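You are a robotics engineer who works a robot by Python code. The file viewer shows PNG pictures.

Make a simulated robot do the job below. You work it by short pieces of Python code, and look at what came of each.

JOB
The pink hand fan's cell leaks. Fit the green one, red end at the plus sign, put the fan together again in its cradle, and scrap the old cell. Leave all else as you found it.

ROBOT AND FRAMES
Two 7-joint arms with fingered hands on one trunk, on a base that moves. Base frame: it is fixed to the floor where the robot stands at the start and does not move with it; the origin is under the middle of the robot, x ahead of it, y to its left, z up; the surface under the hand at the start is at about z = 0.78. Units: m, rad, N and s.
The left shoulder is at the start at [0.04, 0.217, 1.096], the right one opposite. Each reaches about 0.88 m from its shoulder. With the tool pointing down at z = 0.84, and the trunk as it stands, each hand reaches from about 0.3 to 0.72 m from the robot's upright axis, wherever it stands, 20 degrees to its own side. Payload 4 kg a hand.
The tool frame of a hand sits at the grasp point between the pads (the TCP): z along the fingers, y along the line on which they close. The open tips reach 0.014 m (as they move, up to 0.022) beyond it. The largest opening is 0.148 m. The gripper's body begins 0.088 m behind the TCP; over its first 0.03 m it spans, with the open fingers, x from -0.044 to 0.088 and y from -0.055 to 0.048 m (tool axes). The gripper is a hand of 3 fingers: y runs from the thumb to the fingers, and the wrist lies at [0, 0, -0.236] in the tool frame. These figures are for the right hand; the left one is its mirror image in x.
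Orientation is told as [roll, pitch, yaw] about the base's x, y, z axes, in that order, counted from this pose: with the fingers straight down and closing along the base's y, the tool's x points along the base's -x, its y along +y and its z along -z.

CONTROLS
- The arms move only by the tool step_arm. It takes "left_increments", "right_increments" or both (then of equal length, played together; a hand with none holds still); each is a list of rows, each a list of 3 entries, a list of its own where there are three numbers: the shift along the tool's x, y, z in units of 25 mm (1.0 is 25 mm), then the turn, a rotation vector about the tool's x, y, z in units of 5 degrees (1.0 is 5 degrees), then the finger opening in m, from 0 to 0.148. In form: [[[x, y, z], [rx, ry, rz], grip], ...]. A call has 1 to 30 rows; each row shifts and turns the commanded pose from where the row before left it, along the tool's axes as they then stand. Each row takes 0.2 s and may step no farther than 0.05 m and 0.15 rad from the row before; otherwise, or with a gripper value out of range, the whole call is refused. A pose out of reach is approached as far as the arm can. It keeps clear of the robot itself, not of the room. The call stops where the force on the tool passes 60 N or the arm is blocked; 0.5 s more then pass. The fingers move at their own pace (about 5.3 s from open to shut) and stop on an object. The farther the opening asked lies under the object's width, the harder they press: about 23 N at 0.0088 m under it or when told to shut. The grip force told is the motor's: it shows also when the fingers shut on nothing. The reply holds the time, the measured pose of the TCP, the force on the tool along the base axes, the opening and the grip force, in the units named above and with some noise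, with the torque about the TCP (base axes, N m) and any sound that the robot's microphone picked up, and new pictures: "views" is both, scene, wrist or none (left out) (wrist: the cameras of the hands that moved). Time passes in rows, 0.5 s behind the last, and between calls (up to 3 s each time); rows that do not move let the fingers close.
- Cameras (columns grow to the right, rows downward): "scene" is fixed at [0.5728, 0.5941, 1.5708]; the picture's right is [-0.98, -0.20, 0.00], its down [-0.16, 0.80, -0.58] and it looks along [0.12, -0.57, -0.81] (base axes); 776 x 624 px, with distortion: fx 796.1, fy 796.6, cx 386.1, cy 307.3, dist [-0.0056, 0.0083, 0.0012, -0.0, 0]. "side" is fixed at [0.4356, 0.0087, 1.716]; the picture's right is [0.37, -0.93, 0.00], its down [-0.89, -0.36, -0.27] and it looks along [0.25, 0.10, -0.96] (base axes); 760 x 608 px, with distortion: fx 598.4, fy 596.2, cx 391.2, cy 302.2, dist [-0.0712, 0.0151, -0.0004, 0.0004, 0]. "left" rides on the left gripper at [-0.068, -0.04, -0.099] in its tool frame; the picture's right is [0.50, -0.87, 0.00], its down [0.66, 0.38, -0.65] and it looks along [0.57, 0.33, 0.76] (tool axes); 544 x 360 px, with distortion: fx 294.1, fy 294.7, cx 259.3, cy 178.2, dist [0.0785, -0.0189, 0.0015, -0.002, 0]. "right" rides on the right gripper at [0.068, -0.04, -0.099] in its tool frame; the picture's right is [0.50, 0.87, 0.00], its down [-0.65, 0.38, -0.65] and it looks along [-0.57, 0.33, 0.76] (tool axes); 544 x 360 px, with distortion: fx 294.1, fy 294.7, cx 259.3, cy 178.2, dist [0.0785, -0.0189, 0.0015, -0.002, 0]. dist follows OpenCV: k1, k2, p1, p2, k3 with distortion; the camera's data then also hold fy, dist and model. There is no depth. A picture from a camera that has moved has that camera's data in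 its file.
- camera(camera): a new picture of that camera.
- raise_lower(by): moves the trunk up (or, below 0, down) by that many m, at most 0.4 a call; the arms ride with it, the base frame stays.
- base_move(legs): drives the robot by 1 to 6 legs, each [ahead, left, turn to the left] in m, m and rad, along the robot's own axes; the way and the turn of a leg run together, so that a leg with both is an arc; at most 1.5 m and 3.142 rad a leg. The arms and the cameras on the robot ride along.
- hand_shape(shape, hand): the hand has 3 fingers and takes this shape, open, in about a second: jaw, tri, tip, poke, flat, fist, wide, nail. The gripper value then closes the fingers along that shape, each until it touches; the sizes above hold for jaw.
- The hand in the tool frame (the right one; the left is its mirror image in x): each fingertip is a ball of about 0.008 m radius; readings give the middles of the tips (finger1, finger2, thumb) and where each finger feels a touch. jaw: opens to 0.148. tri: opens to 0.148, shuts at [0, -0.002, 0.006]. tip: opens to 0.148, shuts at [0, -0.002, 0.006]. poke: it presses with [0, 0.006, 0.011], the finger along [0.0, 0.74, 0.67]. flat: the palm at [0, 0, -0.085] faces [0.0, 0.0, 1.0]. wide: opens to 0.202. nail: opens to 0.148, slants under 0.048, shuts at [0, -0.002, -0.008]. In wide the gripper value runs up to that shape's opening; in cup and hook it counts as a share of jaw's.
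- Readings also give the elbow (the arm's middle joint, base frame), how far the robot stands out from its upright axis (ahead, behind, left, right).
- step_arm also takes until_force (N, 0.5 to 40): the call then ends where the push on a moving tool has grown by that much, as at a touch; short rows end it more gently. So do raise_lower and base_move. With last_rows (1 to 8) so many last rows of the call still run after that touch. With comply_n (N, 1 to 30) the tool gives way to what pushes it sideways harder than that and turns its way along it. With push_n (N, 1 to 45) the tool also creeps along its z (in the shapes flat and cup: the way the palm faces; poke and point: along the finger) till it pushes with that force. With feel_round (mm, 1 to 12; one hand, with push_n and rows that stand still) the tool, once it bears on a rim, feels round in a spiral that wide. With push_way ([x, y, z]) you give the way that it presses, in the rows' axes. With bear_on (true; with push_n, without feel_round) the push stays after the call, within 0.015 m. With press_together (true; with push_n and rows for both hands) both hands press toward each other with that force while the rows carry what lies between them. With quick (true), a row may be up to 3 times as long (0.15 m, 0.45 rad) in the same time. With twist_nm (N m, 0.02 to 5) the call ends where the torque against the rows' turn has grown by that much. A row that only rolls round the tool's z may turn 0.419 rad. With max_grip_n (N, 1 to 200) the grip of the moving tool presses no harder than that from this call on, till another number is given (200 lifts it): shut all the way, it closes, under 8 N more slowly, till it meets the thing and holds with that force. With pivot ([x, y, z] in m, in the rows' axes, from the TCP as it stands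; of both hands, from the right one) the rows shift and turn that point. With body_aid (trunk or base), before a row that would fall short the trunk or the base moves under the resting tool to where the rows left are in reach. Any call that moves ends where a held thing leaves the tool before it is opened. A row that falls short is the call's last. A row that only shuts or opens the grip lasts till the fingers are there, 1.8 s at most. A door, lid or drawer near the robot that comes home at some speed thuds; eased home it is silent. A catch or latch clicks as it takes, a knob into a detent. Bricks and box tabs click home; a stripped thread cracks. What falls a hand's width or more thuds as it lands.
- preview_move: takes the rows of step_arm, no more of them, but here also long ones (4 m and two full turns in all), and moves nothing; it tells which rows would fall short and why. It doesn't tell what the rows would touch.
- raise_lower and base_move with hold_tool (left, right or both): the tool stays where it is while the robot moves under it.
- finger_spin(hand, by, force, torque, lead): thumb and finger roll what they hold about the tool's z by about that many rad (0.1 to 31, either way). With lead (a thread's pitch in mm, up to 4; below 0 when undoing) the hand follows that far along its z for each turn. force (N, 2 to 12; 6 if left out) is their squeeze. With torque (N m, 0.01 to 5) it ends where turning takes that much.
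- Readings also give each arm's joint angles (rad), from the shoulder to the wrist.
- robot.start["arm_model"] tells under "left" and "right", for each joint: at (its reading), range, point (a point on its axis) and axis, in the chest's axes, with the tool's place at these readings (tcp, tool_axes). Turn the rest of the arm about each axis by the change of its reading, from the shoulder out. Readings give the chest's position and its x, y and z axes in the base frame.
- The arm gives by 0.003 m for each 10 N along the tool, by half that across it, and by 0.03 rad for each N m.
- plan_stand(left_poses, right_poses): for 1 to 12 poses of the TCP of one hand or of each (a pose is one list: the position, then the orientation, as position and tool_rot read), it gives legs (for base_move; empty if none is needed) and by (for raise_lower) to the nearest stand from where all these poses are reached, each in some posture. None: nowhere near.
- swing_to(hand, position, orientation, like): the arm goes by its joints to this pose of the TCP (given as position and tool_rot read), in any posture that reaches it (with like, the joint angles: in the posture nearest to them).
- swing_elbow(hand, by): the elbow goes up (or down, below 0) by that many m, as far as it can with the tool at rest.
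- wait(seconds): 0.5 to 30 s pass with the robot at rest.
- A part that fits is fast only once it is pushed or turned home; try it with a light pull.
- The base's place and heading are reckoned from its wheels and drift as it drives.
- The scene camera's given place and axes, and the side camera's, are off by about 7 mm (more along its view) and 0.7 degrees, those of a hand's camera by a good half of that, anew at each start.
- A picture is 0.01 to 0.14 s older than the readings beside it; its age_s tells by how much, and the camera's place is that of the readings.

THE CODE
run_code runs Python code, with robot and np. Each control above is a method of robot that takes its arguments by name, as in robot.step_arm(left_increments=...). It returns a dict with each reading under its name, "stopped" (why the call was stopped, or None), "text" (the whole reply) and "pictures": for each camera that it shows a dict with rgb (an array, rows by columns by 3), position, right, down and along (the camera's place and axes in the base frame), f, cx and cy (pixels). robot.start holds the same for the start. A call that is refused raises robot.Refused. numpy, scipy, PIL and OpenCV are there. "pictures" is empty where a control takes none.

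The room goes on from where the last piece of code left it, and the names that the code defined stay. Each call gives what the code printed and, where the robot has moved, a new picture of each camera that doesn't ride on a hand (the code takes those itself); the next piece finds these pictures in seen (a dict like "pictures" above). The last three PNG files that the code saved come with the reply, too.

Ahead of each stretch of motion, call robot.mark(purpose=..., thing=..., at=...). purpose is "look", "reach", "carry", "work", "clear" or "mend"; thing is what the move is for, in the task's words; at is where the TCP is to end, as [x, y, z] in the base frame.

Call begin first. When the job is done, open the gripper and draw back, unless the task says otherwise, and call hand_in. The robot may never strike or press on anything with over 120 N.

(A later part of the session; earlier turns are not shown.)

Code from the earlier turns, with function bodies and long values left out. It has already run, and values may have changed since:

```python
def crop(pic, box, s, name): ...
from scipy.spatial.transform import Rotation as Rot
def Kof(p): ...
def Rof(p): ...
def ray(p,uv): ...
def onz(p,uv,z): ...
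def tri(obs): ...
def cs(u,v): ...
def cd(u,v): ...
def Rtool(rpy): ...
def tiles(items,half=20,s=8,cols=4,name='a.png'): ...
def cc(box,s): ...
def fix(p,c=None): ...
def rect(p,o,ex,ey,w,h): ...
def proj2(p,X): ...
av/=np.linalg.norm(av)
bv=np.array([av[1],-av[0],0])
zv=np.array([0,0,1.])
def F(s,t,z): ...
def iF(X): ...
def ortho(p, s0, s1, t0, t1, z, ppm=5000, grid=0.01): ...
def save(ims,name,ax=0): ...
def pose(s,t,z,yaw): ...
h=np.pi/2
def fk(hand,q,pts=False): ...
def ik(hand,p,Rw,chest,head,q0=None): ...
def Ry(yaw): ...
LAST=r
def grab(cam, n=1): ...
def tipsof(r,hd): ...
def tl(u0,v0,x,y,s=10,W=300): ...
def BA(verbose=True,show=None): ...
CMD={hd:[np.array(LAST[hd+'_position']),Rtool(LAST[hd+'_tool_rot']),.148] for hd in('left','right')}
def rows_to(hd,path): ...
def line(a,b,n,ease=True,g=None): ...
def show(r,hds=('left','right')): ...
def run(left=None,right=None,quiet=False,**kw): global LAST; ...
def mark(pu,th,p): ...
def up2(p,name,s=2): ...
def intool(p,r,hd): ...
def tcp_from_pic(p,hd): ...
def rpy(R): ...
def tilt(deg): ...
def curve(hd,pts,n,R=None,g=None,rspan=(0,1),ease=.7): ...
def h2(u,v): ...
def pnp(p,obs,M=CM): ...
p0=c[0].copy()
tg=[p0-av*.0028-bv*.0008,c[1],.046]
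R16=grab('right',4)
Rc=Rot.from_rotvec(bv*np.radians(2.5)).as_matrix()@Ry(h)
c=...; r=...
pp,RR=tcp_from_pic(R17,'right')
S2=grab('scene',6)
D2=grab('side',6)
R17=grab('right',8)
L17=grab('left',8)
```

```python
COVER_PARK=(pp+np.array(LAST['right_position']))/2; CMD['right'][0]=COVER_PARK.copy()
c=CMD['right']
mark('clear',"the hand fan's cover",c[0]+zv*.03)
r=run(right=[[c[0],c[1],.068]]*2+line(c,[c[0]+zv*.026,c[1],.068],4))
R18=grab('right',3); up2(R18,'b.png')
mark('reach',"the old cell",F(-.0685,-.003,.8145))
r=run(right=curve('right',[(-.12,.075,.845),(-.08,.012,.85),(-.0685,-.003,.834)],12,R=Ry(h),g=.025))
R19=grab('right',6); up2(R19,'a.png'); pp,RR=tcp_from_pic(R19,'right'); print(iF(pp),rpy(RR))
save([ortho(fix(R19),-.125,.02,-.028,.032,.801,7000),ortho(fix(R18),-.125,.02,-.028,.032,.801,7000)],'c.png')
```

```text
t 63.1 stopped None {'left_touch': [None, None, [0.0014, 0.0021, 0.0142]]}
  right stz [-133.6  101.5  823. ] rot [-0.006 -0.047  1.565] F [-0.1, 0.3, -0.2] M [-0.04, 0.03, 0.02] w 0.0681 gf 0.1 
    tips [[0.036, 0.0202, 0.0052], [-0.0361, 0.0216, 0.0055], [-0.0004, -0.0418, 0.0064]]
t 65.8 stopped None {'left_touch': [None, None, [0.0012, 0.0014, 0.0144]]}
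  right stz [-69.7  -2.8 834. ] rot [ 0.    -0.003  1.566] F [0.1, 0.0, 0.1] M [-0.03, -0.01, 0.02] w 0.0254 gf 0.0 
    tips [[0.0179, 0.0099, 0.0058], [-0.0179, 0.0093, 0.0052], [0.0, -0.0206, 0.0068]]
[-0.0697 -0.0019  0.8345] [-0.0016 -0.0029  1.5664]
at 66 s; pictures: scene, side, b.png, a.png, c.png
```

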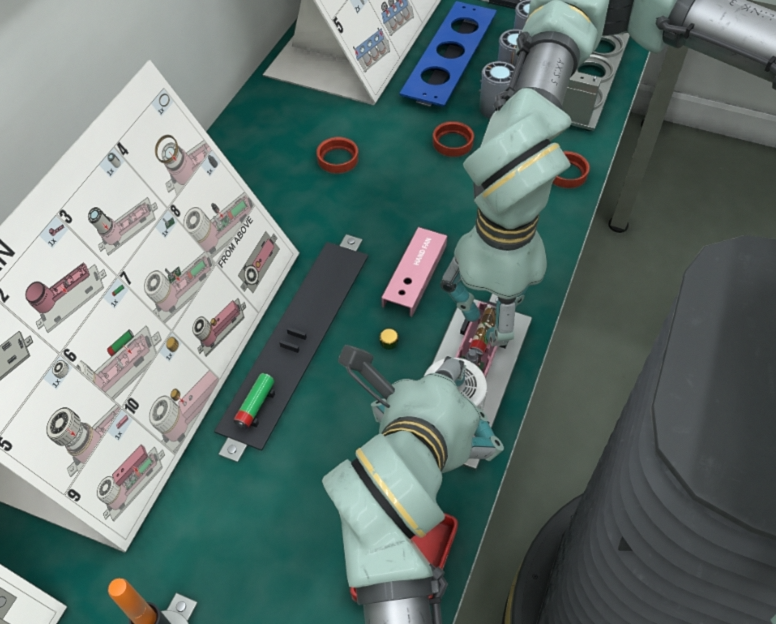

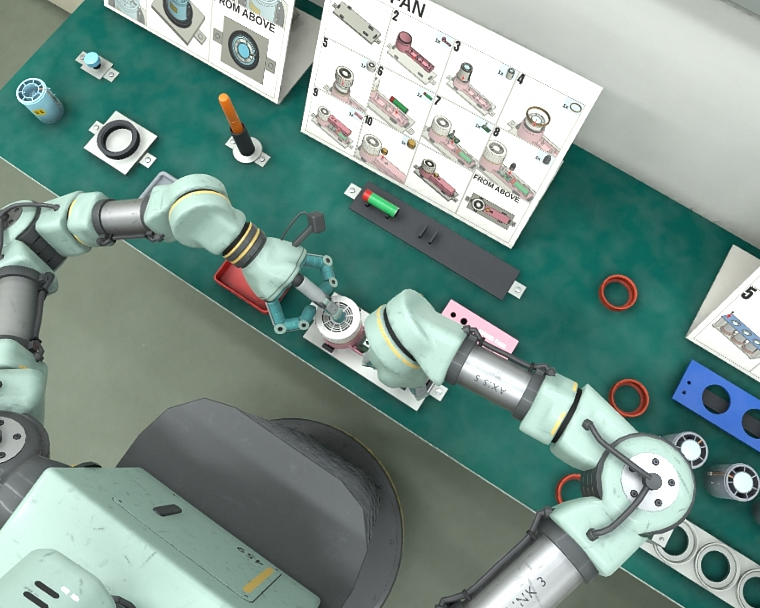

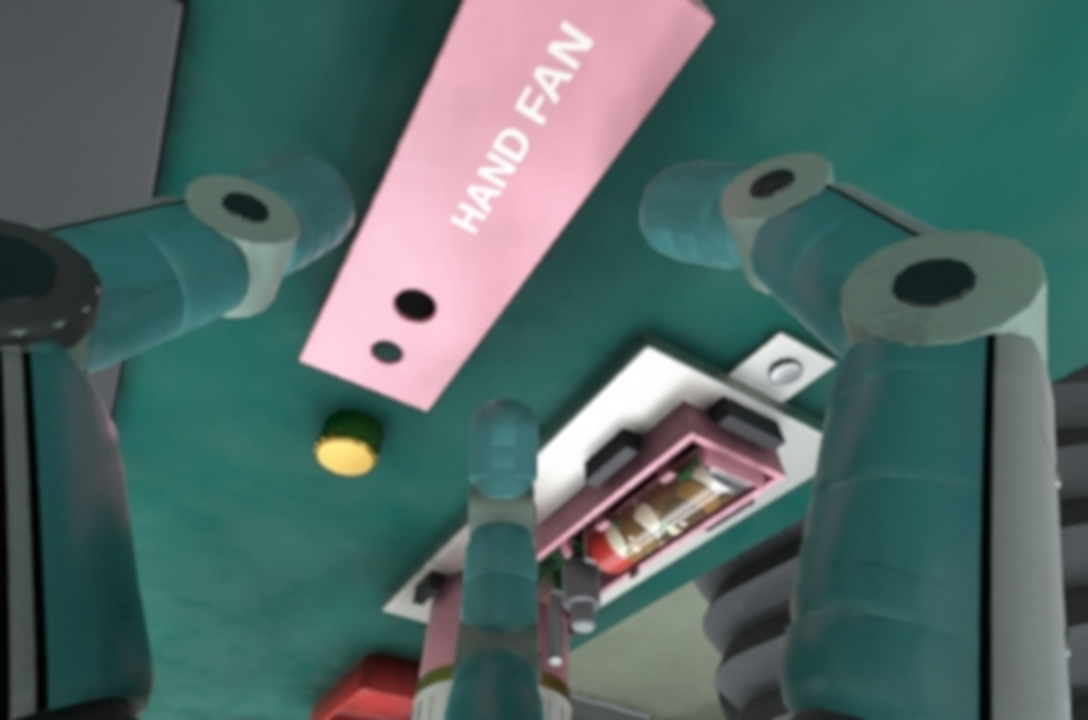

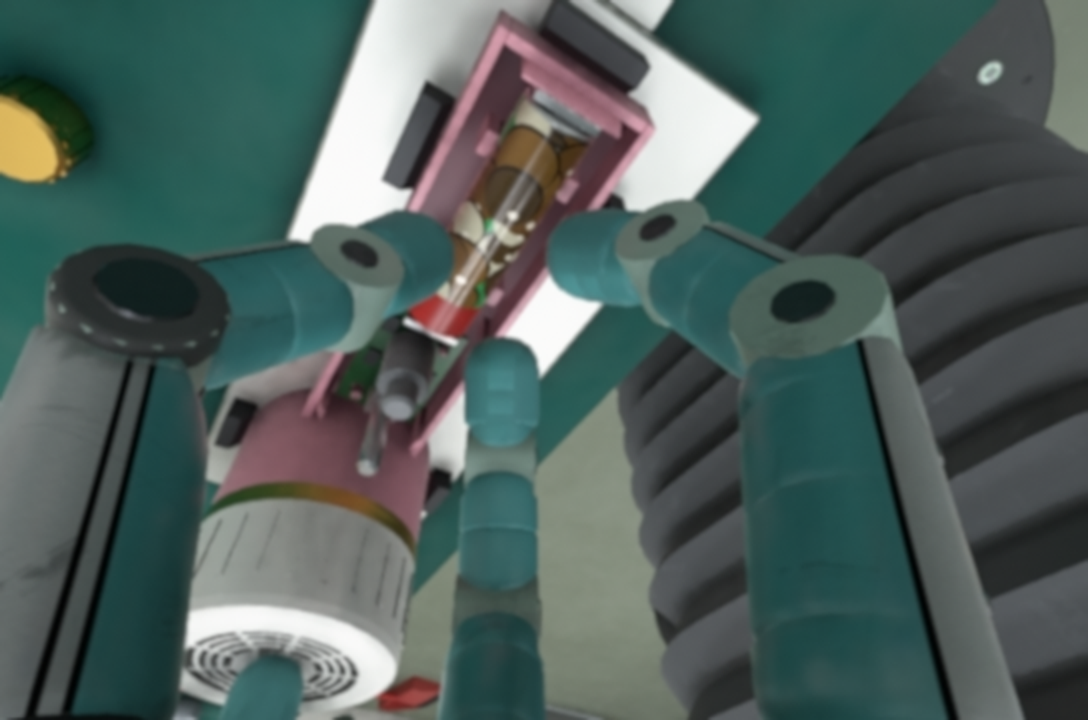

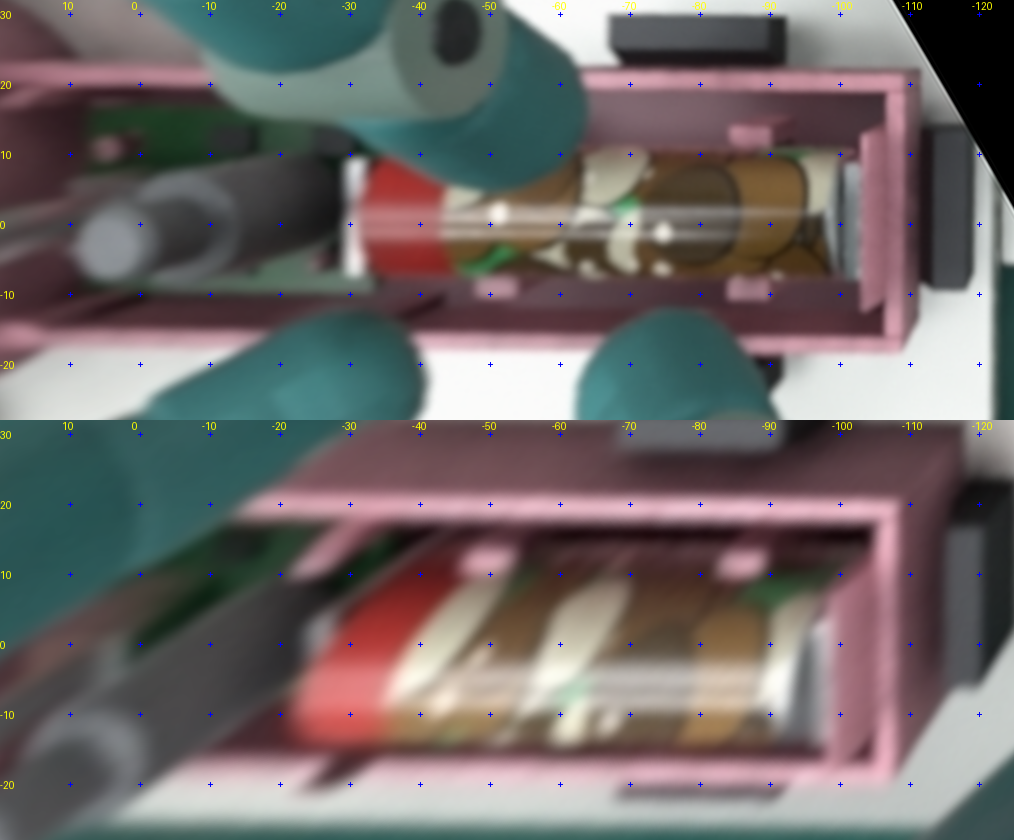

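```python
CMD['right'][0]=(pp+np.array(LAST['right_position']))/2
pa=line(CMD['right'],[F(-.069,-.0036,.818),Ry(h),.025],4,ease=False)
pa+=line(pa[-1],[F(-.069,-.0036,.810),Ry(h),.025],8,ease=False)
r=run(right=pa,until_force=7); show(r,['left'])
R20=grab('right',4); up2(R20,'a.png'); pp,RR=tcp_from_pic(R20,'right'); print(iF(pp),rpy(RR))
L=grab('left',4); crop(L,(180,0,350,130),7,'b.png')
```

```text
t 68.5 stopped stopped in row 11 (right hand): the force on the tool changed by as much as was asked; the commanded pose now lies on the row's line, as far along as the tool got {'left_touch': [None, None, [0.0013, 0.0018, 0.0137]], 'right_touch': [[0.015, 0.0135, 0.0156], [-0.0148, 0.0131, 0.0155], None]}
  right stz [-66.2  -4.6 816.9] rot [ 0.    -0.003  1.566] F [0.3, -1.3, 2.0] M [0.01, 0.05, -0.05] w 0.0248 gf 0.1 
    tips [[0.0179, 0.0099, 0.0058], [-0.0179, 0.0093, 0.0052], [0.0, -0.0206, 0.0068]]
t 68.5 stopped stopped in row 11 (right hand): the force on the tool changed by as much as was asked; the commanded pose now lies on the row's line, as far along as the tool got {'left_touch': [None, None, [0.0013, 0.0018, 0.0137]], 'right_touch': [[0.015, 0.0135, 0.0156], [-0.0148, 0.0131, 0.0155], None]}
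  left stz [ 52.2   2.5 875.1] rot [-0.971 -0.006  0.005] F [-0.2, 0.6, 14.4] M [-0.14, 0.05, 0.01] w 0.0 gf 0.0 
    tips [[-0.016, 0.0103, -0.0328], [0.0159, 0.009, -0.0317], [0.0003, -0.0003, 0.0061]]
[-0.0676 -0.0037  0.8166] [ 0.0008 -0.0031  1.5676]
at 68 s; pictures: scene, side, a.png, b.png
```

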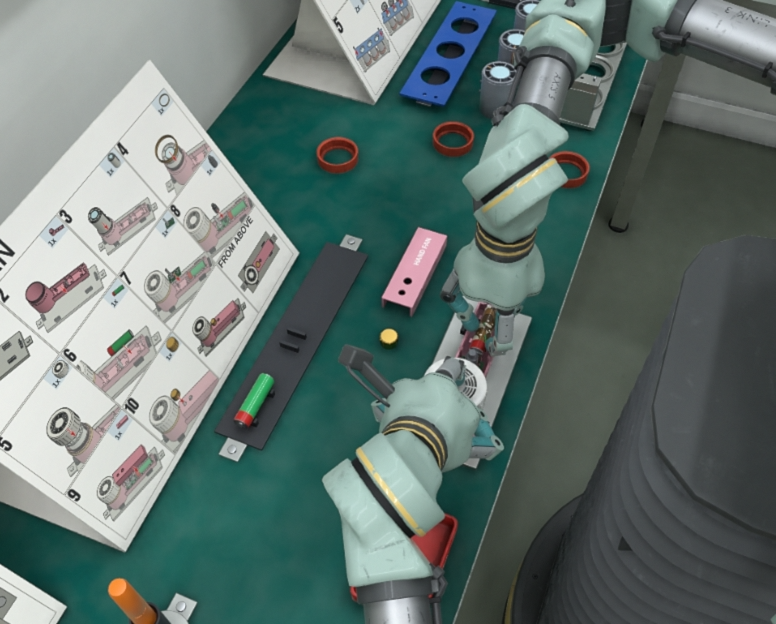

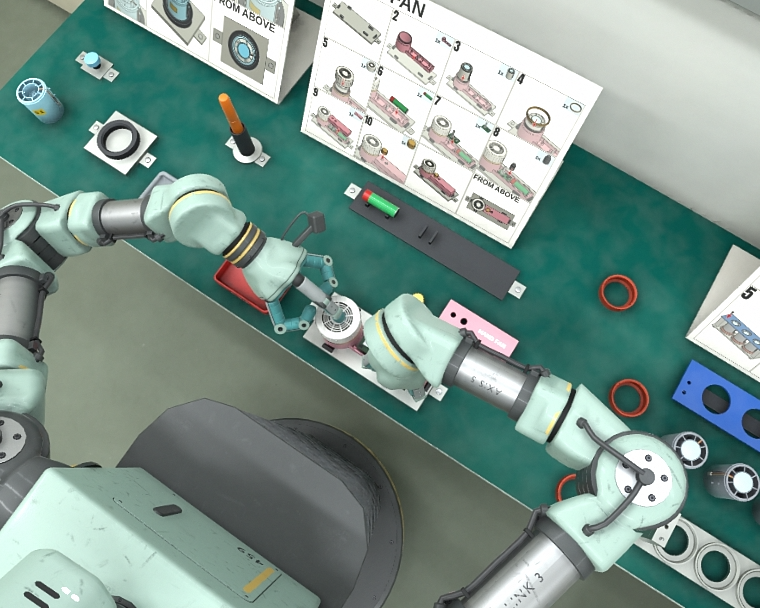

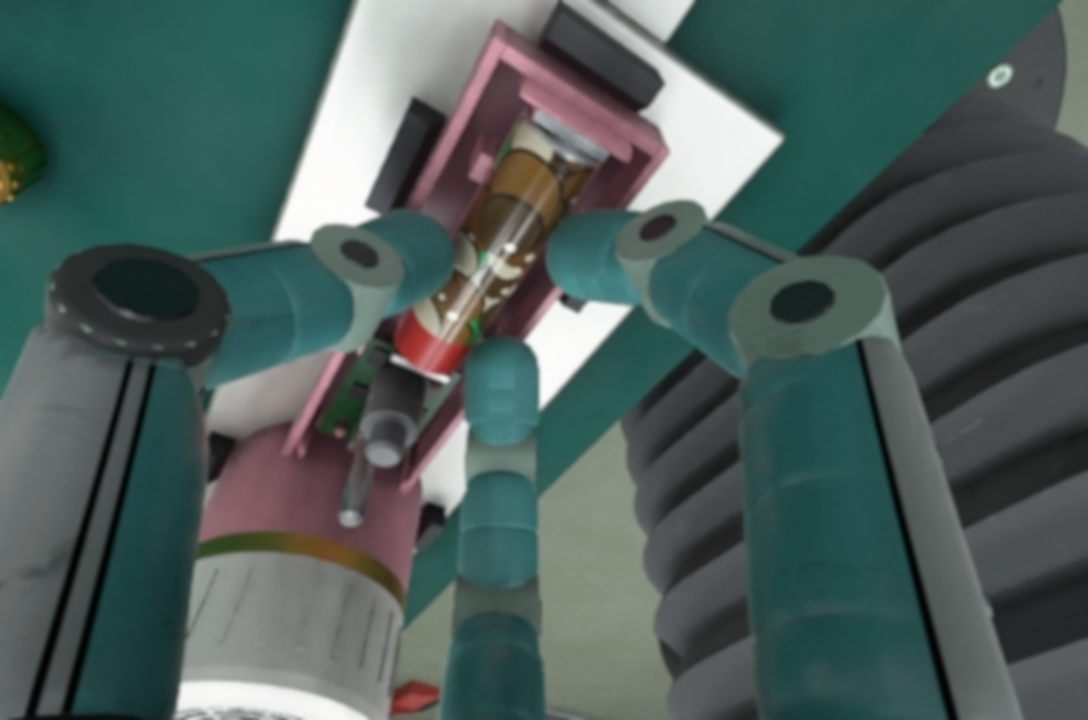

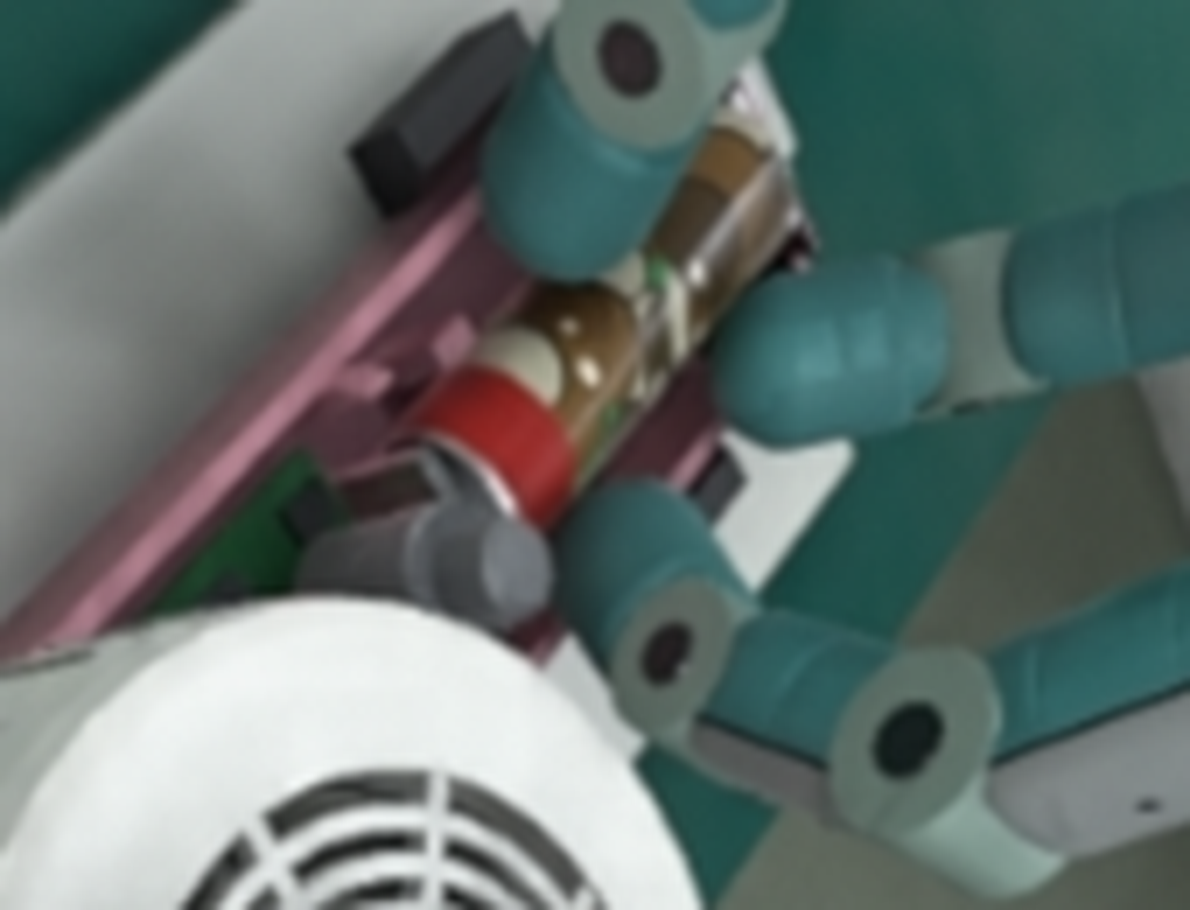

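```python
c=CMD['right']; p1=c[0]+bv*.0012-av*.001
r=run(right=[[p1,c[1],.022]]*2)
r=run(right=[[p1,c[1],.022]]*4,push_n=6)
R21=grab('right',4); up2(R21,'a.png'); pp,RR=tcp_from_pic(R21,'right'); print(iF(pp),rpy(RR))
L=grab('left',4); crop(L,(180,0,350,130),7,'b.png')
```

```text
t 69.4 stopped None {'left_touch': [None, None, [0.0012, 0.0021, 0.0139]], 'right_touch': [[0.0161, 0.0051, 0.0137], [-0.0168, 0.0059, 0.0148], [0.0051, -0.0221, 0.0153]]}
  right stz [-68.3  -2.2 817.7] rot [ 0.    -0.003  1.566] F [-1.6, 0.3, 0.9] M [0.0, 0.03, 0.01] w 0.0221 gf 0.2 
    tips [[0.0157, 0.0098, 0.0057], [-0.0161, 0.0091, 0.0059], [0.0006, -0.0191, 0.0064]]
t 70.3 stopped None {'left_mean force': [1.01, 1.9, 16.87], 'left_touch': [None, None, [0.0011, 0.0015, 0.0146]], 'right_mean force': [-0.52, 0.57, 4.29], 'right_touch': [[0.0165, 0.0069, 0.0147], [-0.0172, 0.0072, 0.0148], None]}
  right stz [-68.4  -2.2 817.9] rot [ 0.    -0.003  1.566] F [-0.8, 0.9, 5.8] M [-0.08, 0.04, 0.01] w 0.0214 gf 0.0 
    tips [[0.0173, 0.0102, 0.0061], [-0.0161, 0.0091, 0.0059], [0.0006, -0.0191, 0.0064]]
[-0.068  -0.0028  0.8172] [ 0.0003 -0.004   1.5676]
at 70 s; pictures: scene, side, a.png, b.png
```

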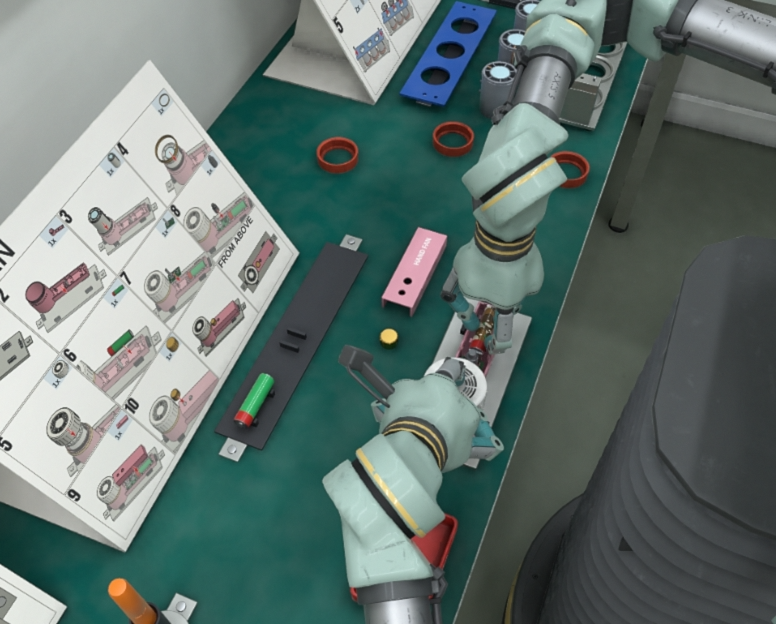

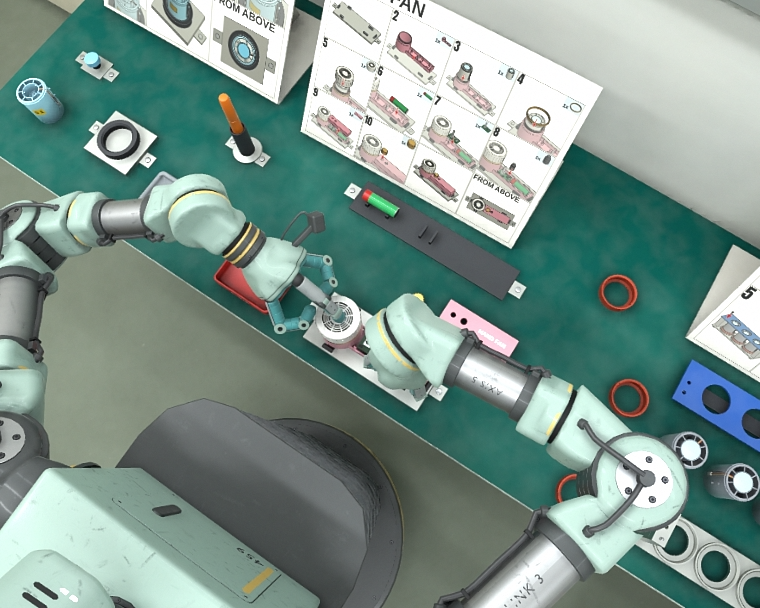

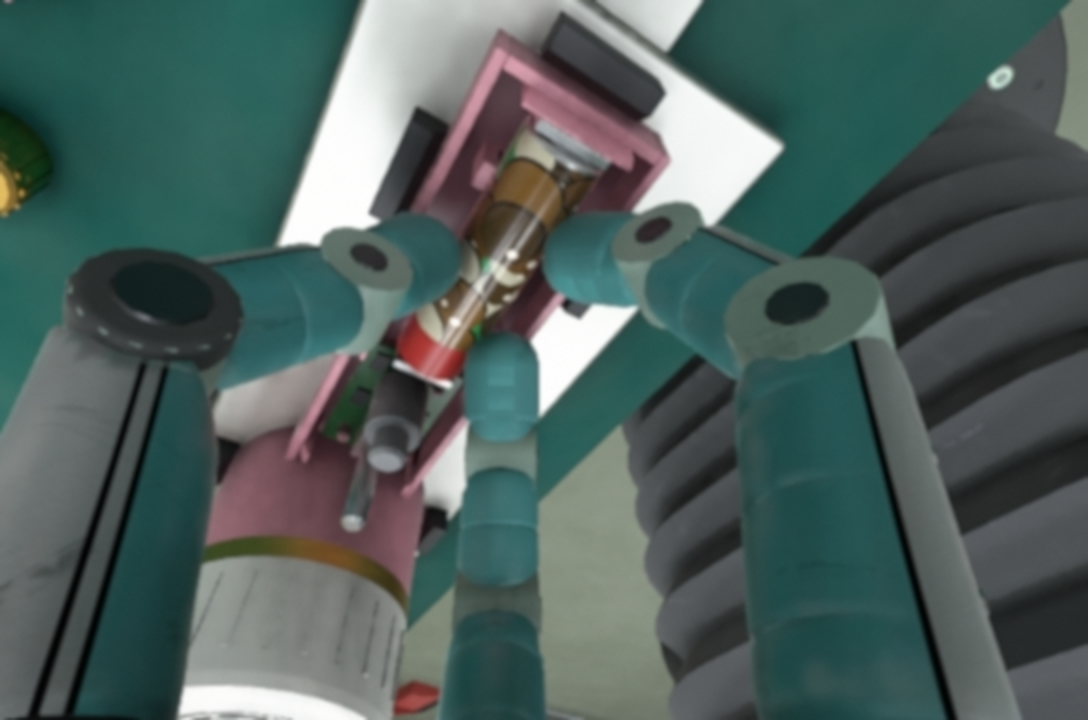

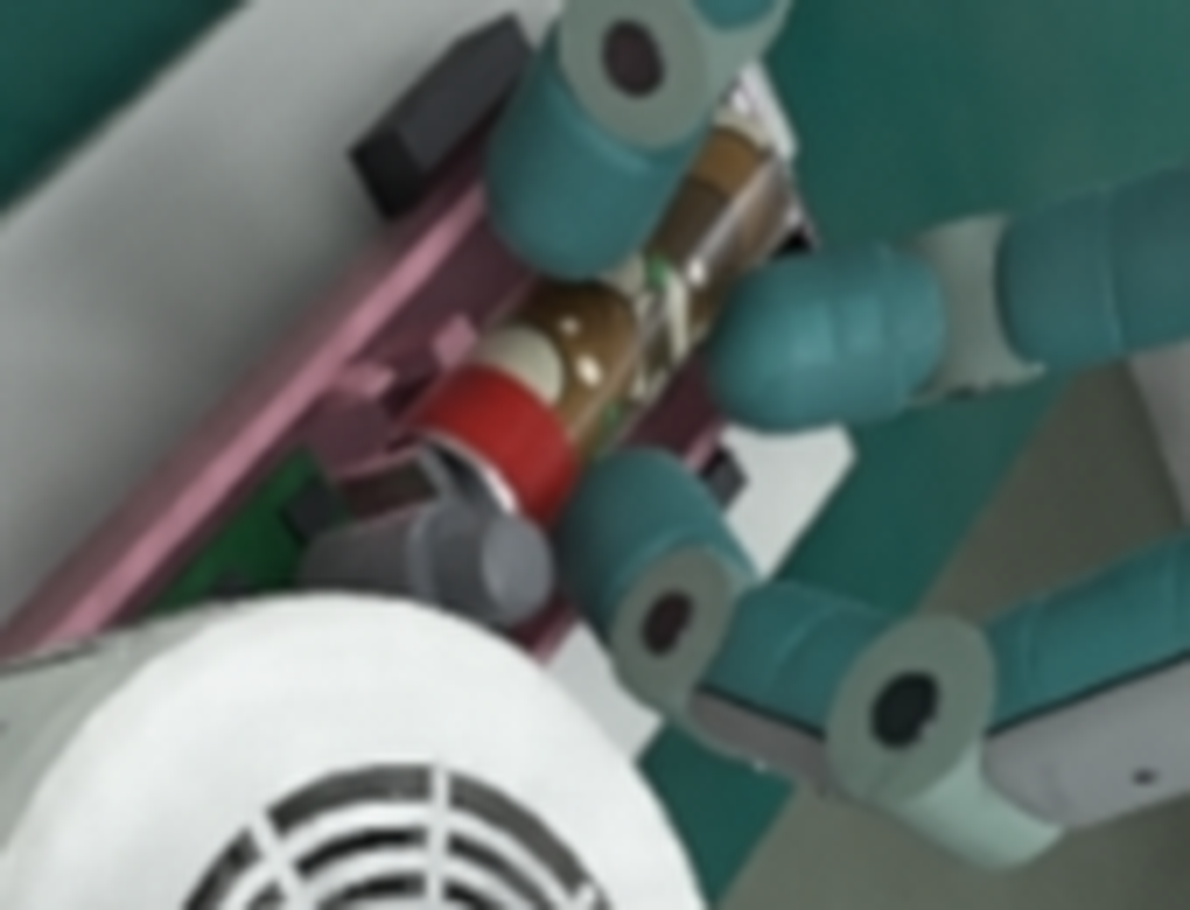

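```python
c=CMD['right']; p1=c[0]-bv*.001
r=run(right=[[p1,c[1],.007]]+[[p1,c[1],.007]]*5,push_n=4,max_grip_n=14)
R22=grab('right',4); up2(R22,'a.png'); pp,RR=tcp_from_pic(R22,'right'); print(iF(pp),rpy(RR))
L=grab('left',4); crop(L,(180,0,350,130),7,'b.png')
```

```text
t 71.7 stopped None {'left_mean force': [0.16, 1.89, 17.39], 'left_touch': [None, None, [0.0013, 0.002, 0.0146]], 'right_mean force': [0.13, 0.57, 3.6], 'right_touch': [[0.0112, 0.0042, 0.0145], [-0.0111, 0.0033, 0.0139], [-0.0002, -0.0102, 0.0103]]}
  right stz [-68.3  -2.6 818. ] rot [-0.004 -0.007  1.568] F [0.5, 0.3, 2.4] M [0.03, -0.04, 0.02] w 0.014 gf 5.3 
    tips [[0.0115, 0.0097, 0.0055], [-0.0103, 0.0083, 0.005], [-0.0007, -0.0146, 0.006]]
[-0.0677 -0.0031  0.8172] [-0.0017 -0.0054  1.5677]
at 72 s; pictures: scene, side, a.png, b.png
```

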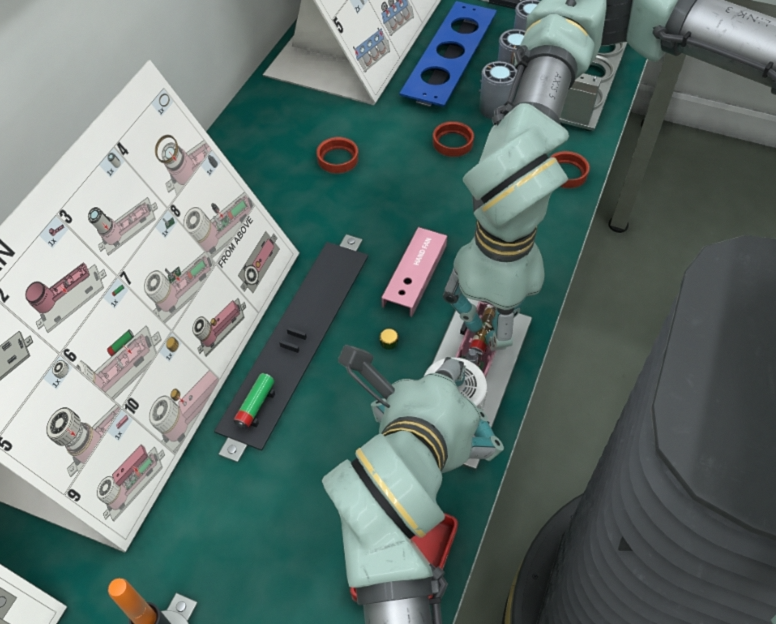

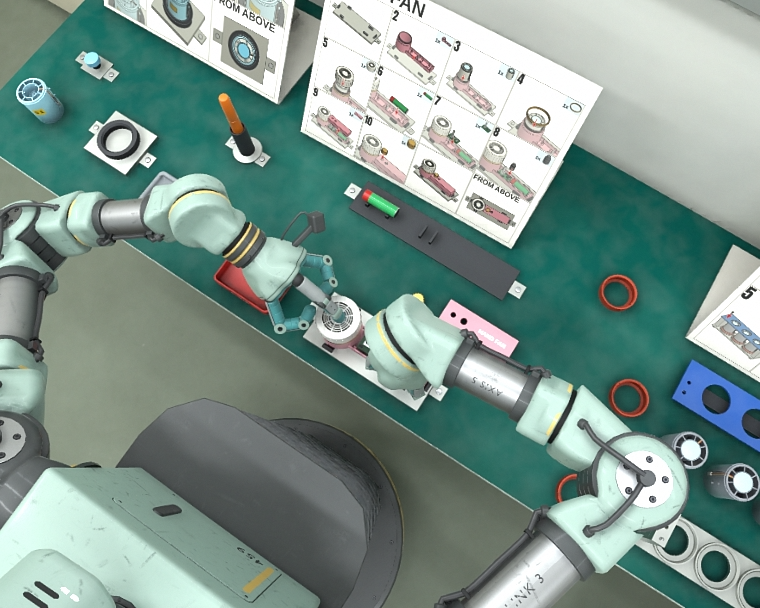

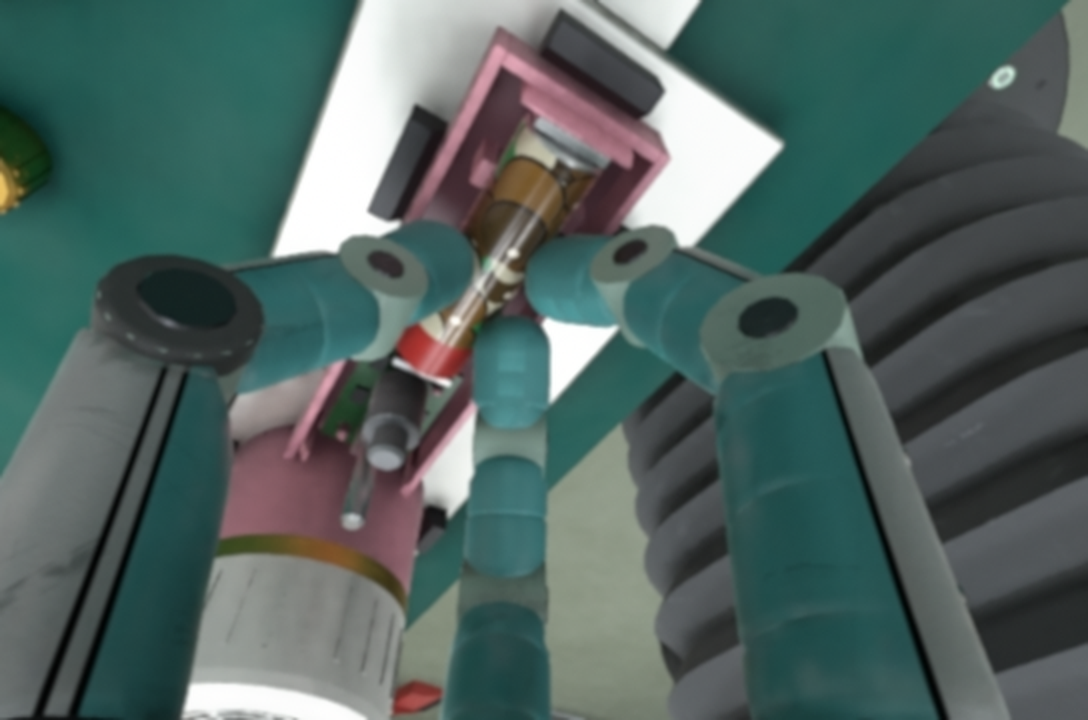

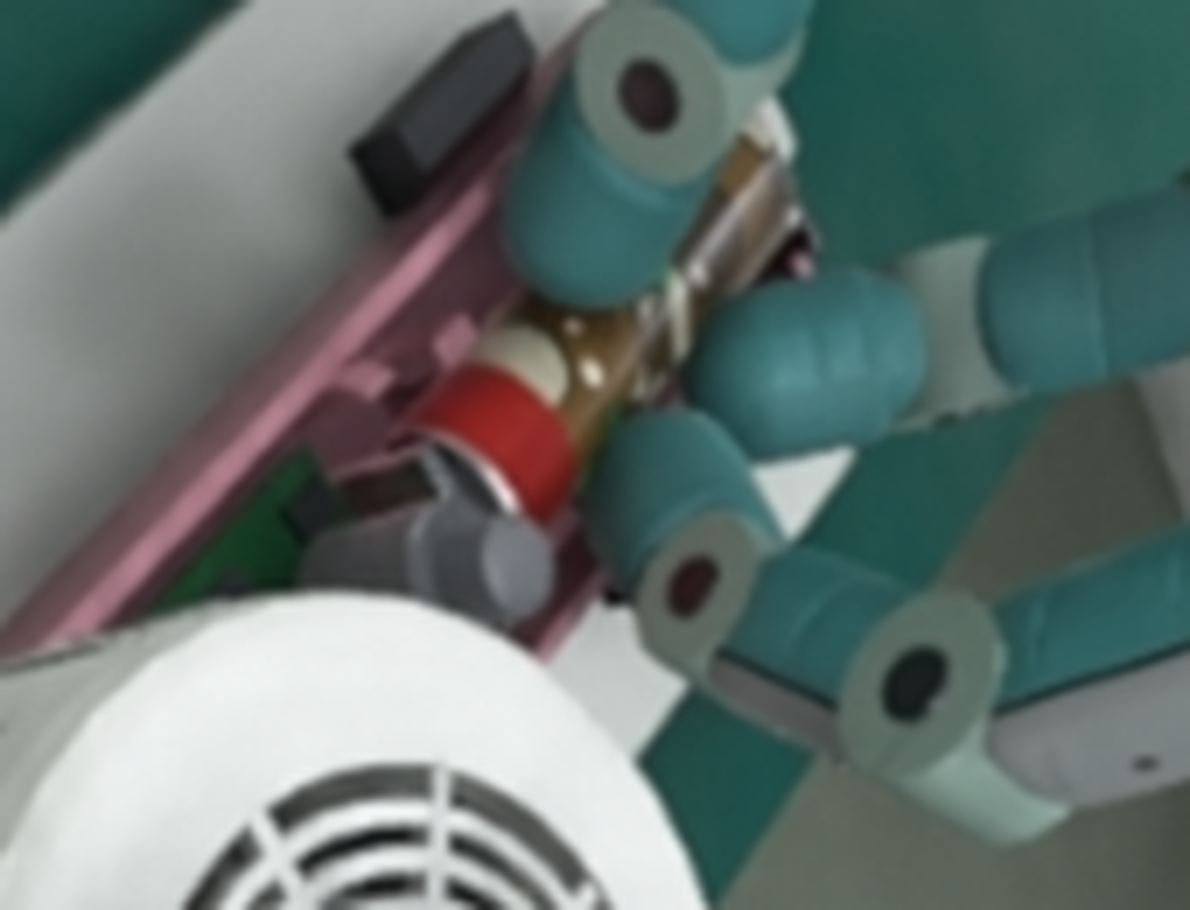

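```python
CMD['right'][0]=(pp+np.array(LAST['right_position']))/2-zv*.001
Rg=Rot.from_rotvec(av*np.radians(7)).as_matrix()@Ry(h)
tg=[F(-.069,-.0127,.8112)-Rg@np.array([0,.0093,.006]),Rg,.0215]
r=run(right=line(CMD['right'],tg,5)+[tg])
print(iF(tg[0])); print(iF(tipsof(LAST,'right')))
R23=grab('right',4); up2(R23,'a.png'); pp,RR=tcp_from_pic(R23,'right'); print(iF(pp),rpy(RR))
L=grab('left',4); crop(L,(180,0,350,130),7,'b.png')
```

```text
t 73.5 stopped None {'left_touch': [None, None, [0.0009, 0.0027, 0.0149]], 'right_touch': [[0.0133, 0.0033, 0.0121], [-0.0129, 0.0035, 0.0125], [-0.0004, -0.0156, 0.0089]]}
  right stz [-68.5  -2.7 815. ] rot [ 0.11  -0.004  1.566] F [0.5, 0.6, 2.7] M [0.01, 0.0, 0.02] w 0.0223 gf 1.9 
    tips [[0.0134, 0.0089, 0.0042], [-0.0123, 0.0083, 0.004], [0.0004, -0.0175, 0.005]]
[-0.069  -0.0027  0.816 ]
[[-0.0819 -0.0121  0.8117]
 [-0.0562 -0.0114  0.812 ]
 [-0.069   0.0141  0.8081]]
[-0.0702 -0.0032  0.8165] [ 0.1115 -0.0022  1.5661]
at 73 s; pictures: scene, side, a.png, b.png
```

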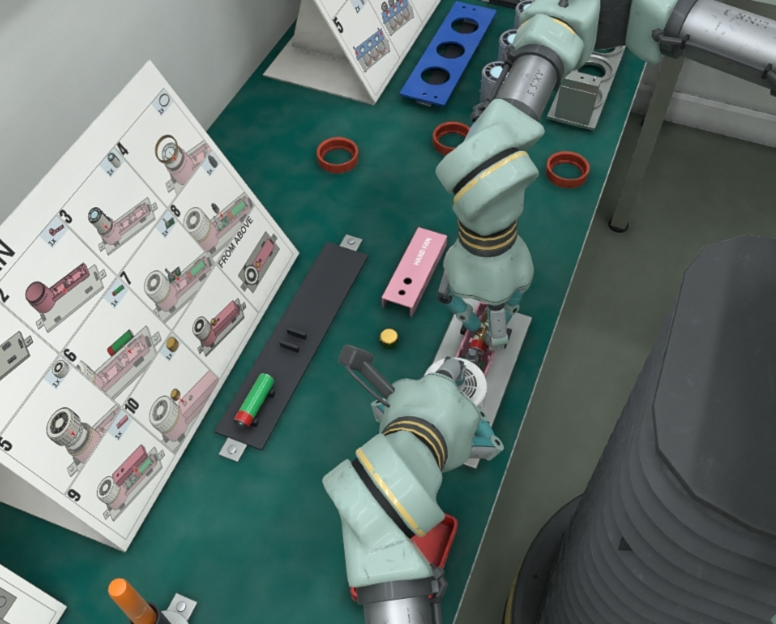

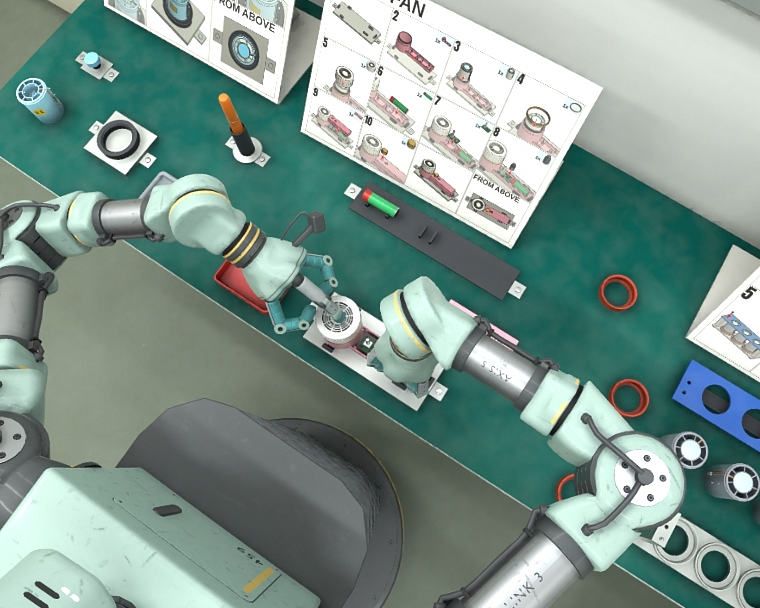

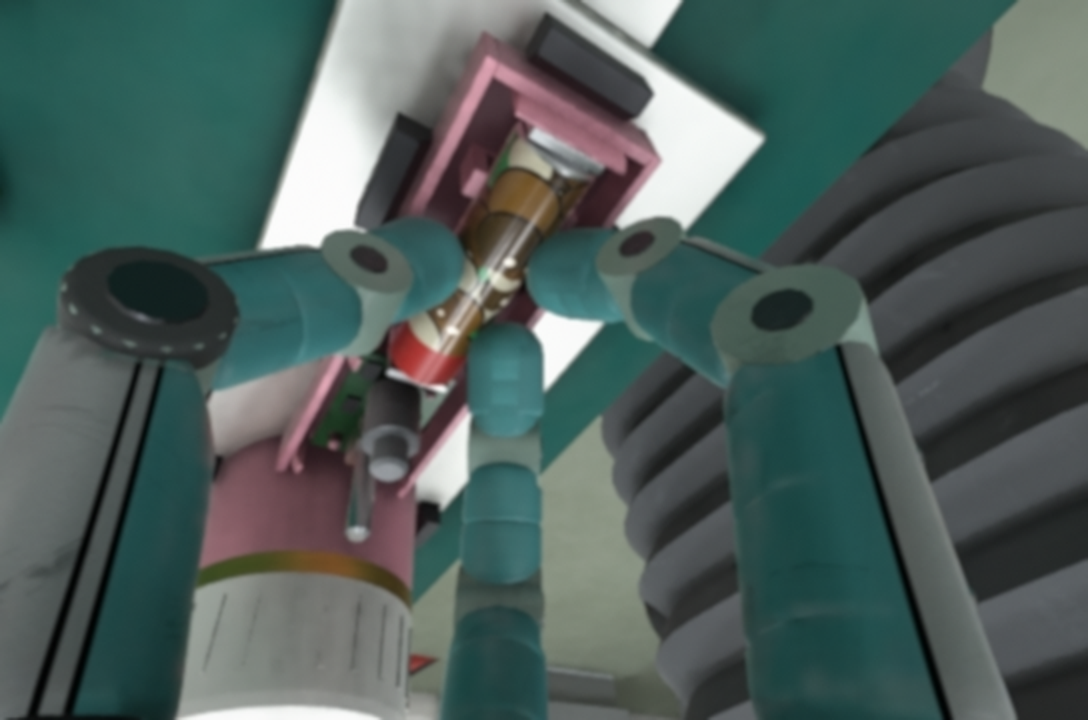

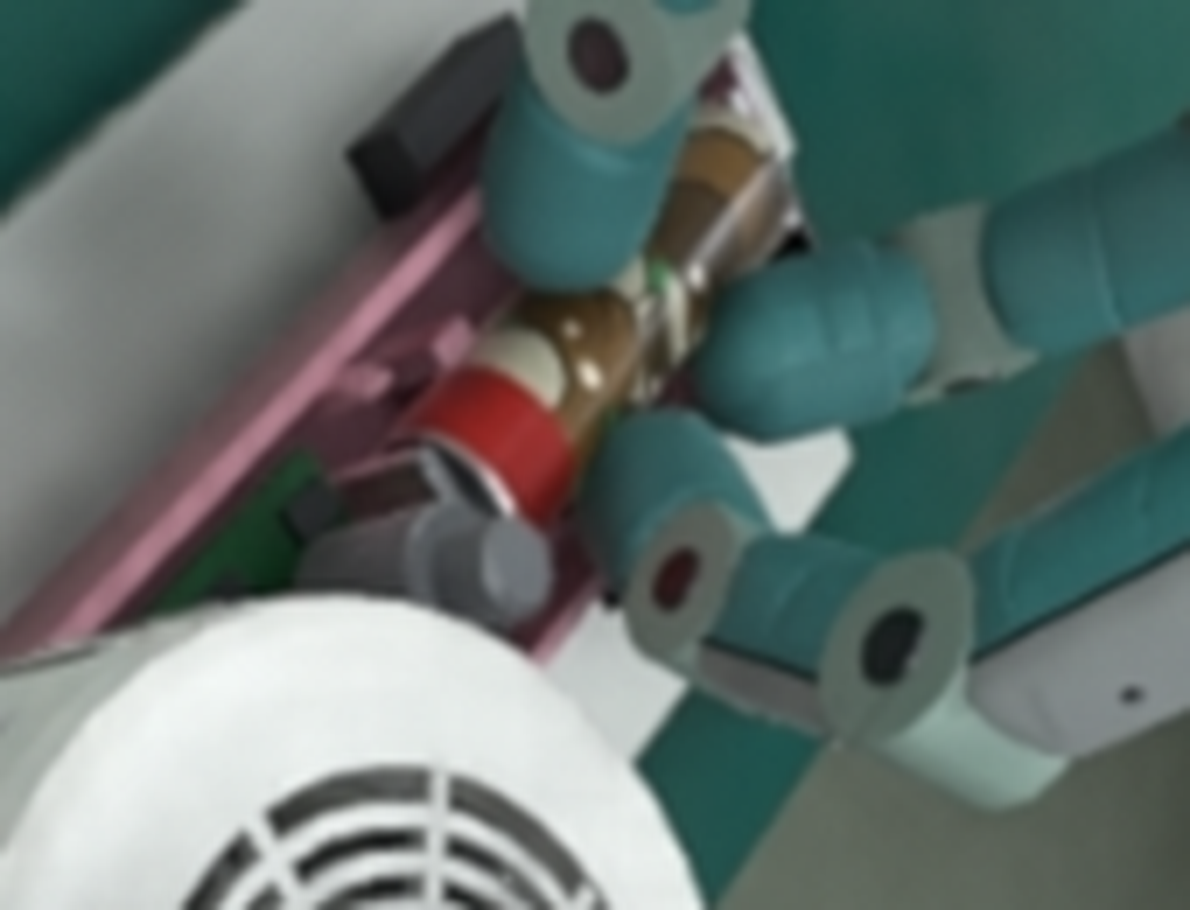

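```python
c=CMD['right']
r=run(right=[[c[0],c[1],.008]]*3,max_grip_n=14)
CELL_CMD=[c[0].copy(),c[1].copy()]; R24=grab('right',4)
mark('work',"the old cell",c[0]+zv*.03)
c=CMD['right']; tg=[c[0]+zv*.009,c[1],.008]
r=run(right=line(c,tg,5,ease=False),until_force=16); show(r,['left'])
R25=grab('right',4); up2(R24,'a.png'); up2(R25,'c.png'); pp,RR=tcp_from_pic(R25,'right'); print(iF(pp),rpy(RR))
L=grab('left',4); crop(L,(180,0,350,130),7,'b.png')
```

```text
t 74.3 stopped None {'left_mean force': [0.29, 1.36, 16.85], 'left_touch': [None, None, [0.0012, 0.0019, 0.014]], 'right_mean force': [0.68, -0.04, 2.91], 'right_touch': [[0.0139, 0.0034, 0.0117], [-0.0125, 0.0029, 0.0126], [-0.0004, -0.0144, 0.0093]]}
  right stz [-68.5  -3.1 814.9] rot [ 0.111 -0.004  1.565] F [-0.4, -0.2, 3.3] M [-0.04, 0.02, -0.03] w 0.0223 gf 5.4 
    tips [[0.0128, 0.0076, 0.0054], [-0.0133, 0.0084, 0.0043], [0.0004, -0.0175, 0.005]]
t 75.9 stopped stopped in row 5 (right hand): the held thing left the tool; the commanded pose is now the measured one {'left_touch': [None, None, [0.0011, 0.0007, 0.0139]]}
  right stz [-69.8  -2.3 823.9] rot [ 0.114 -0.004  1.566] F [0.2, 1.4, 0.2] M [-0.01, 0.0, 0.01] w 0.0096 gf 0.0 
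    tips [[0.0092, 0.0045, 0.0048], [-0.0099, 0.0066, 0.005], [0.0004, -0.0119, 0.0052]]
t 75.9 stopped stopped in row 5 (right hand): the held thing left the tool; the commanded pose is now the measured one {'left_touch': [None, None, [0.0011, 0.0007, 0.0139]]}
  left stz [ 52.    2.7 874.7] rot [-0.971 -0.004  0.004] F [0.5, 0.5, 16.5] M [-0.18, 0.05, 0.0] w 0.0 gf 0.1 
    tips [[-0.016, 0.0103, -0.0328], [0.0159, 0.009, -0.0317], [0.0, -0.001, 0.0061]]
[-0.0699 -0.0035  0.8231] [ 0.1138 -0.0036  1.5669]
at 76 s; pictures: scene, side, a.png, c.png, b.png
```

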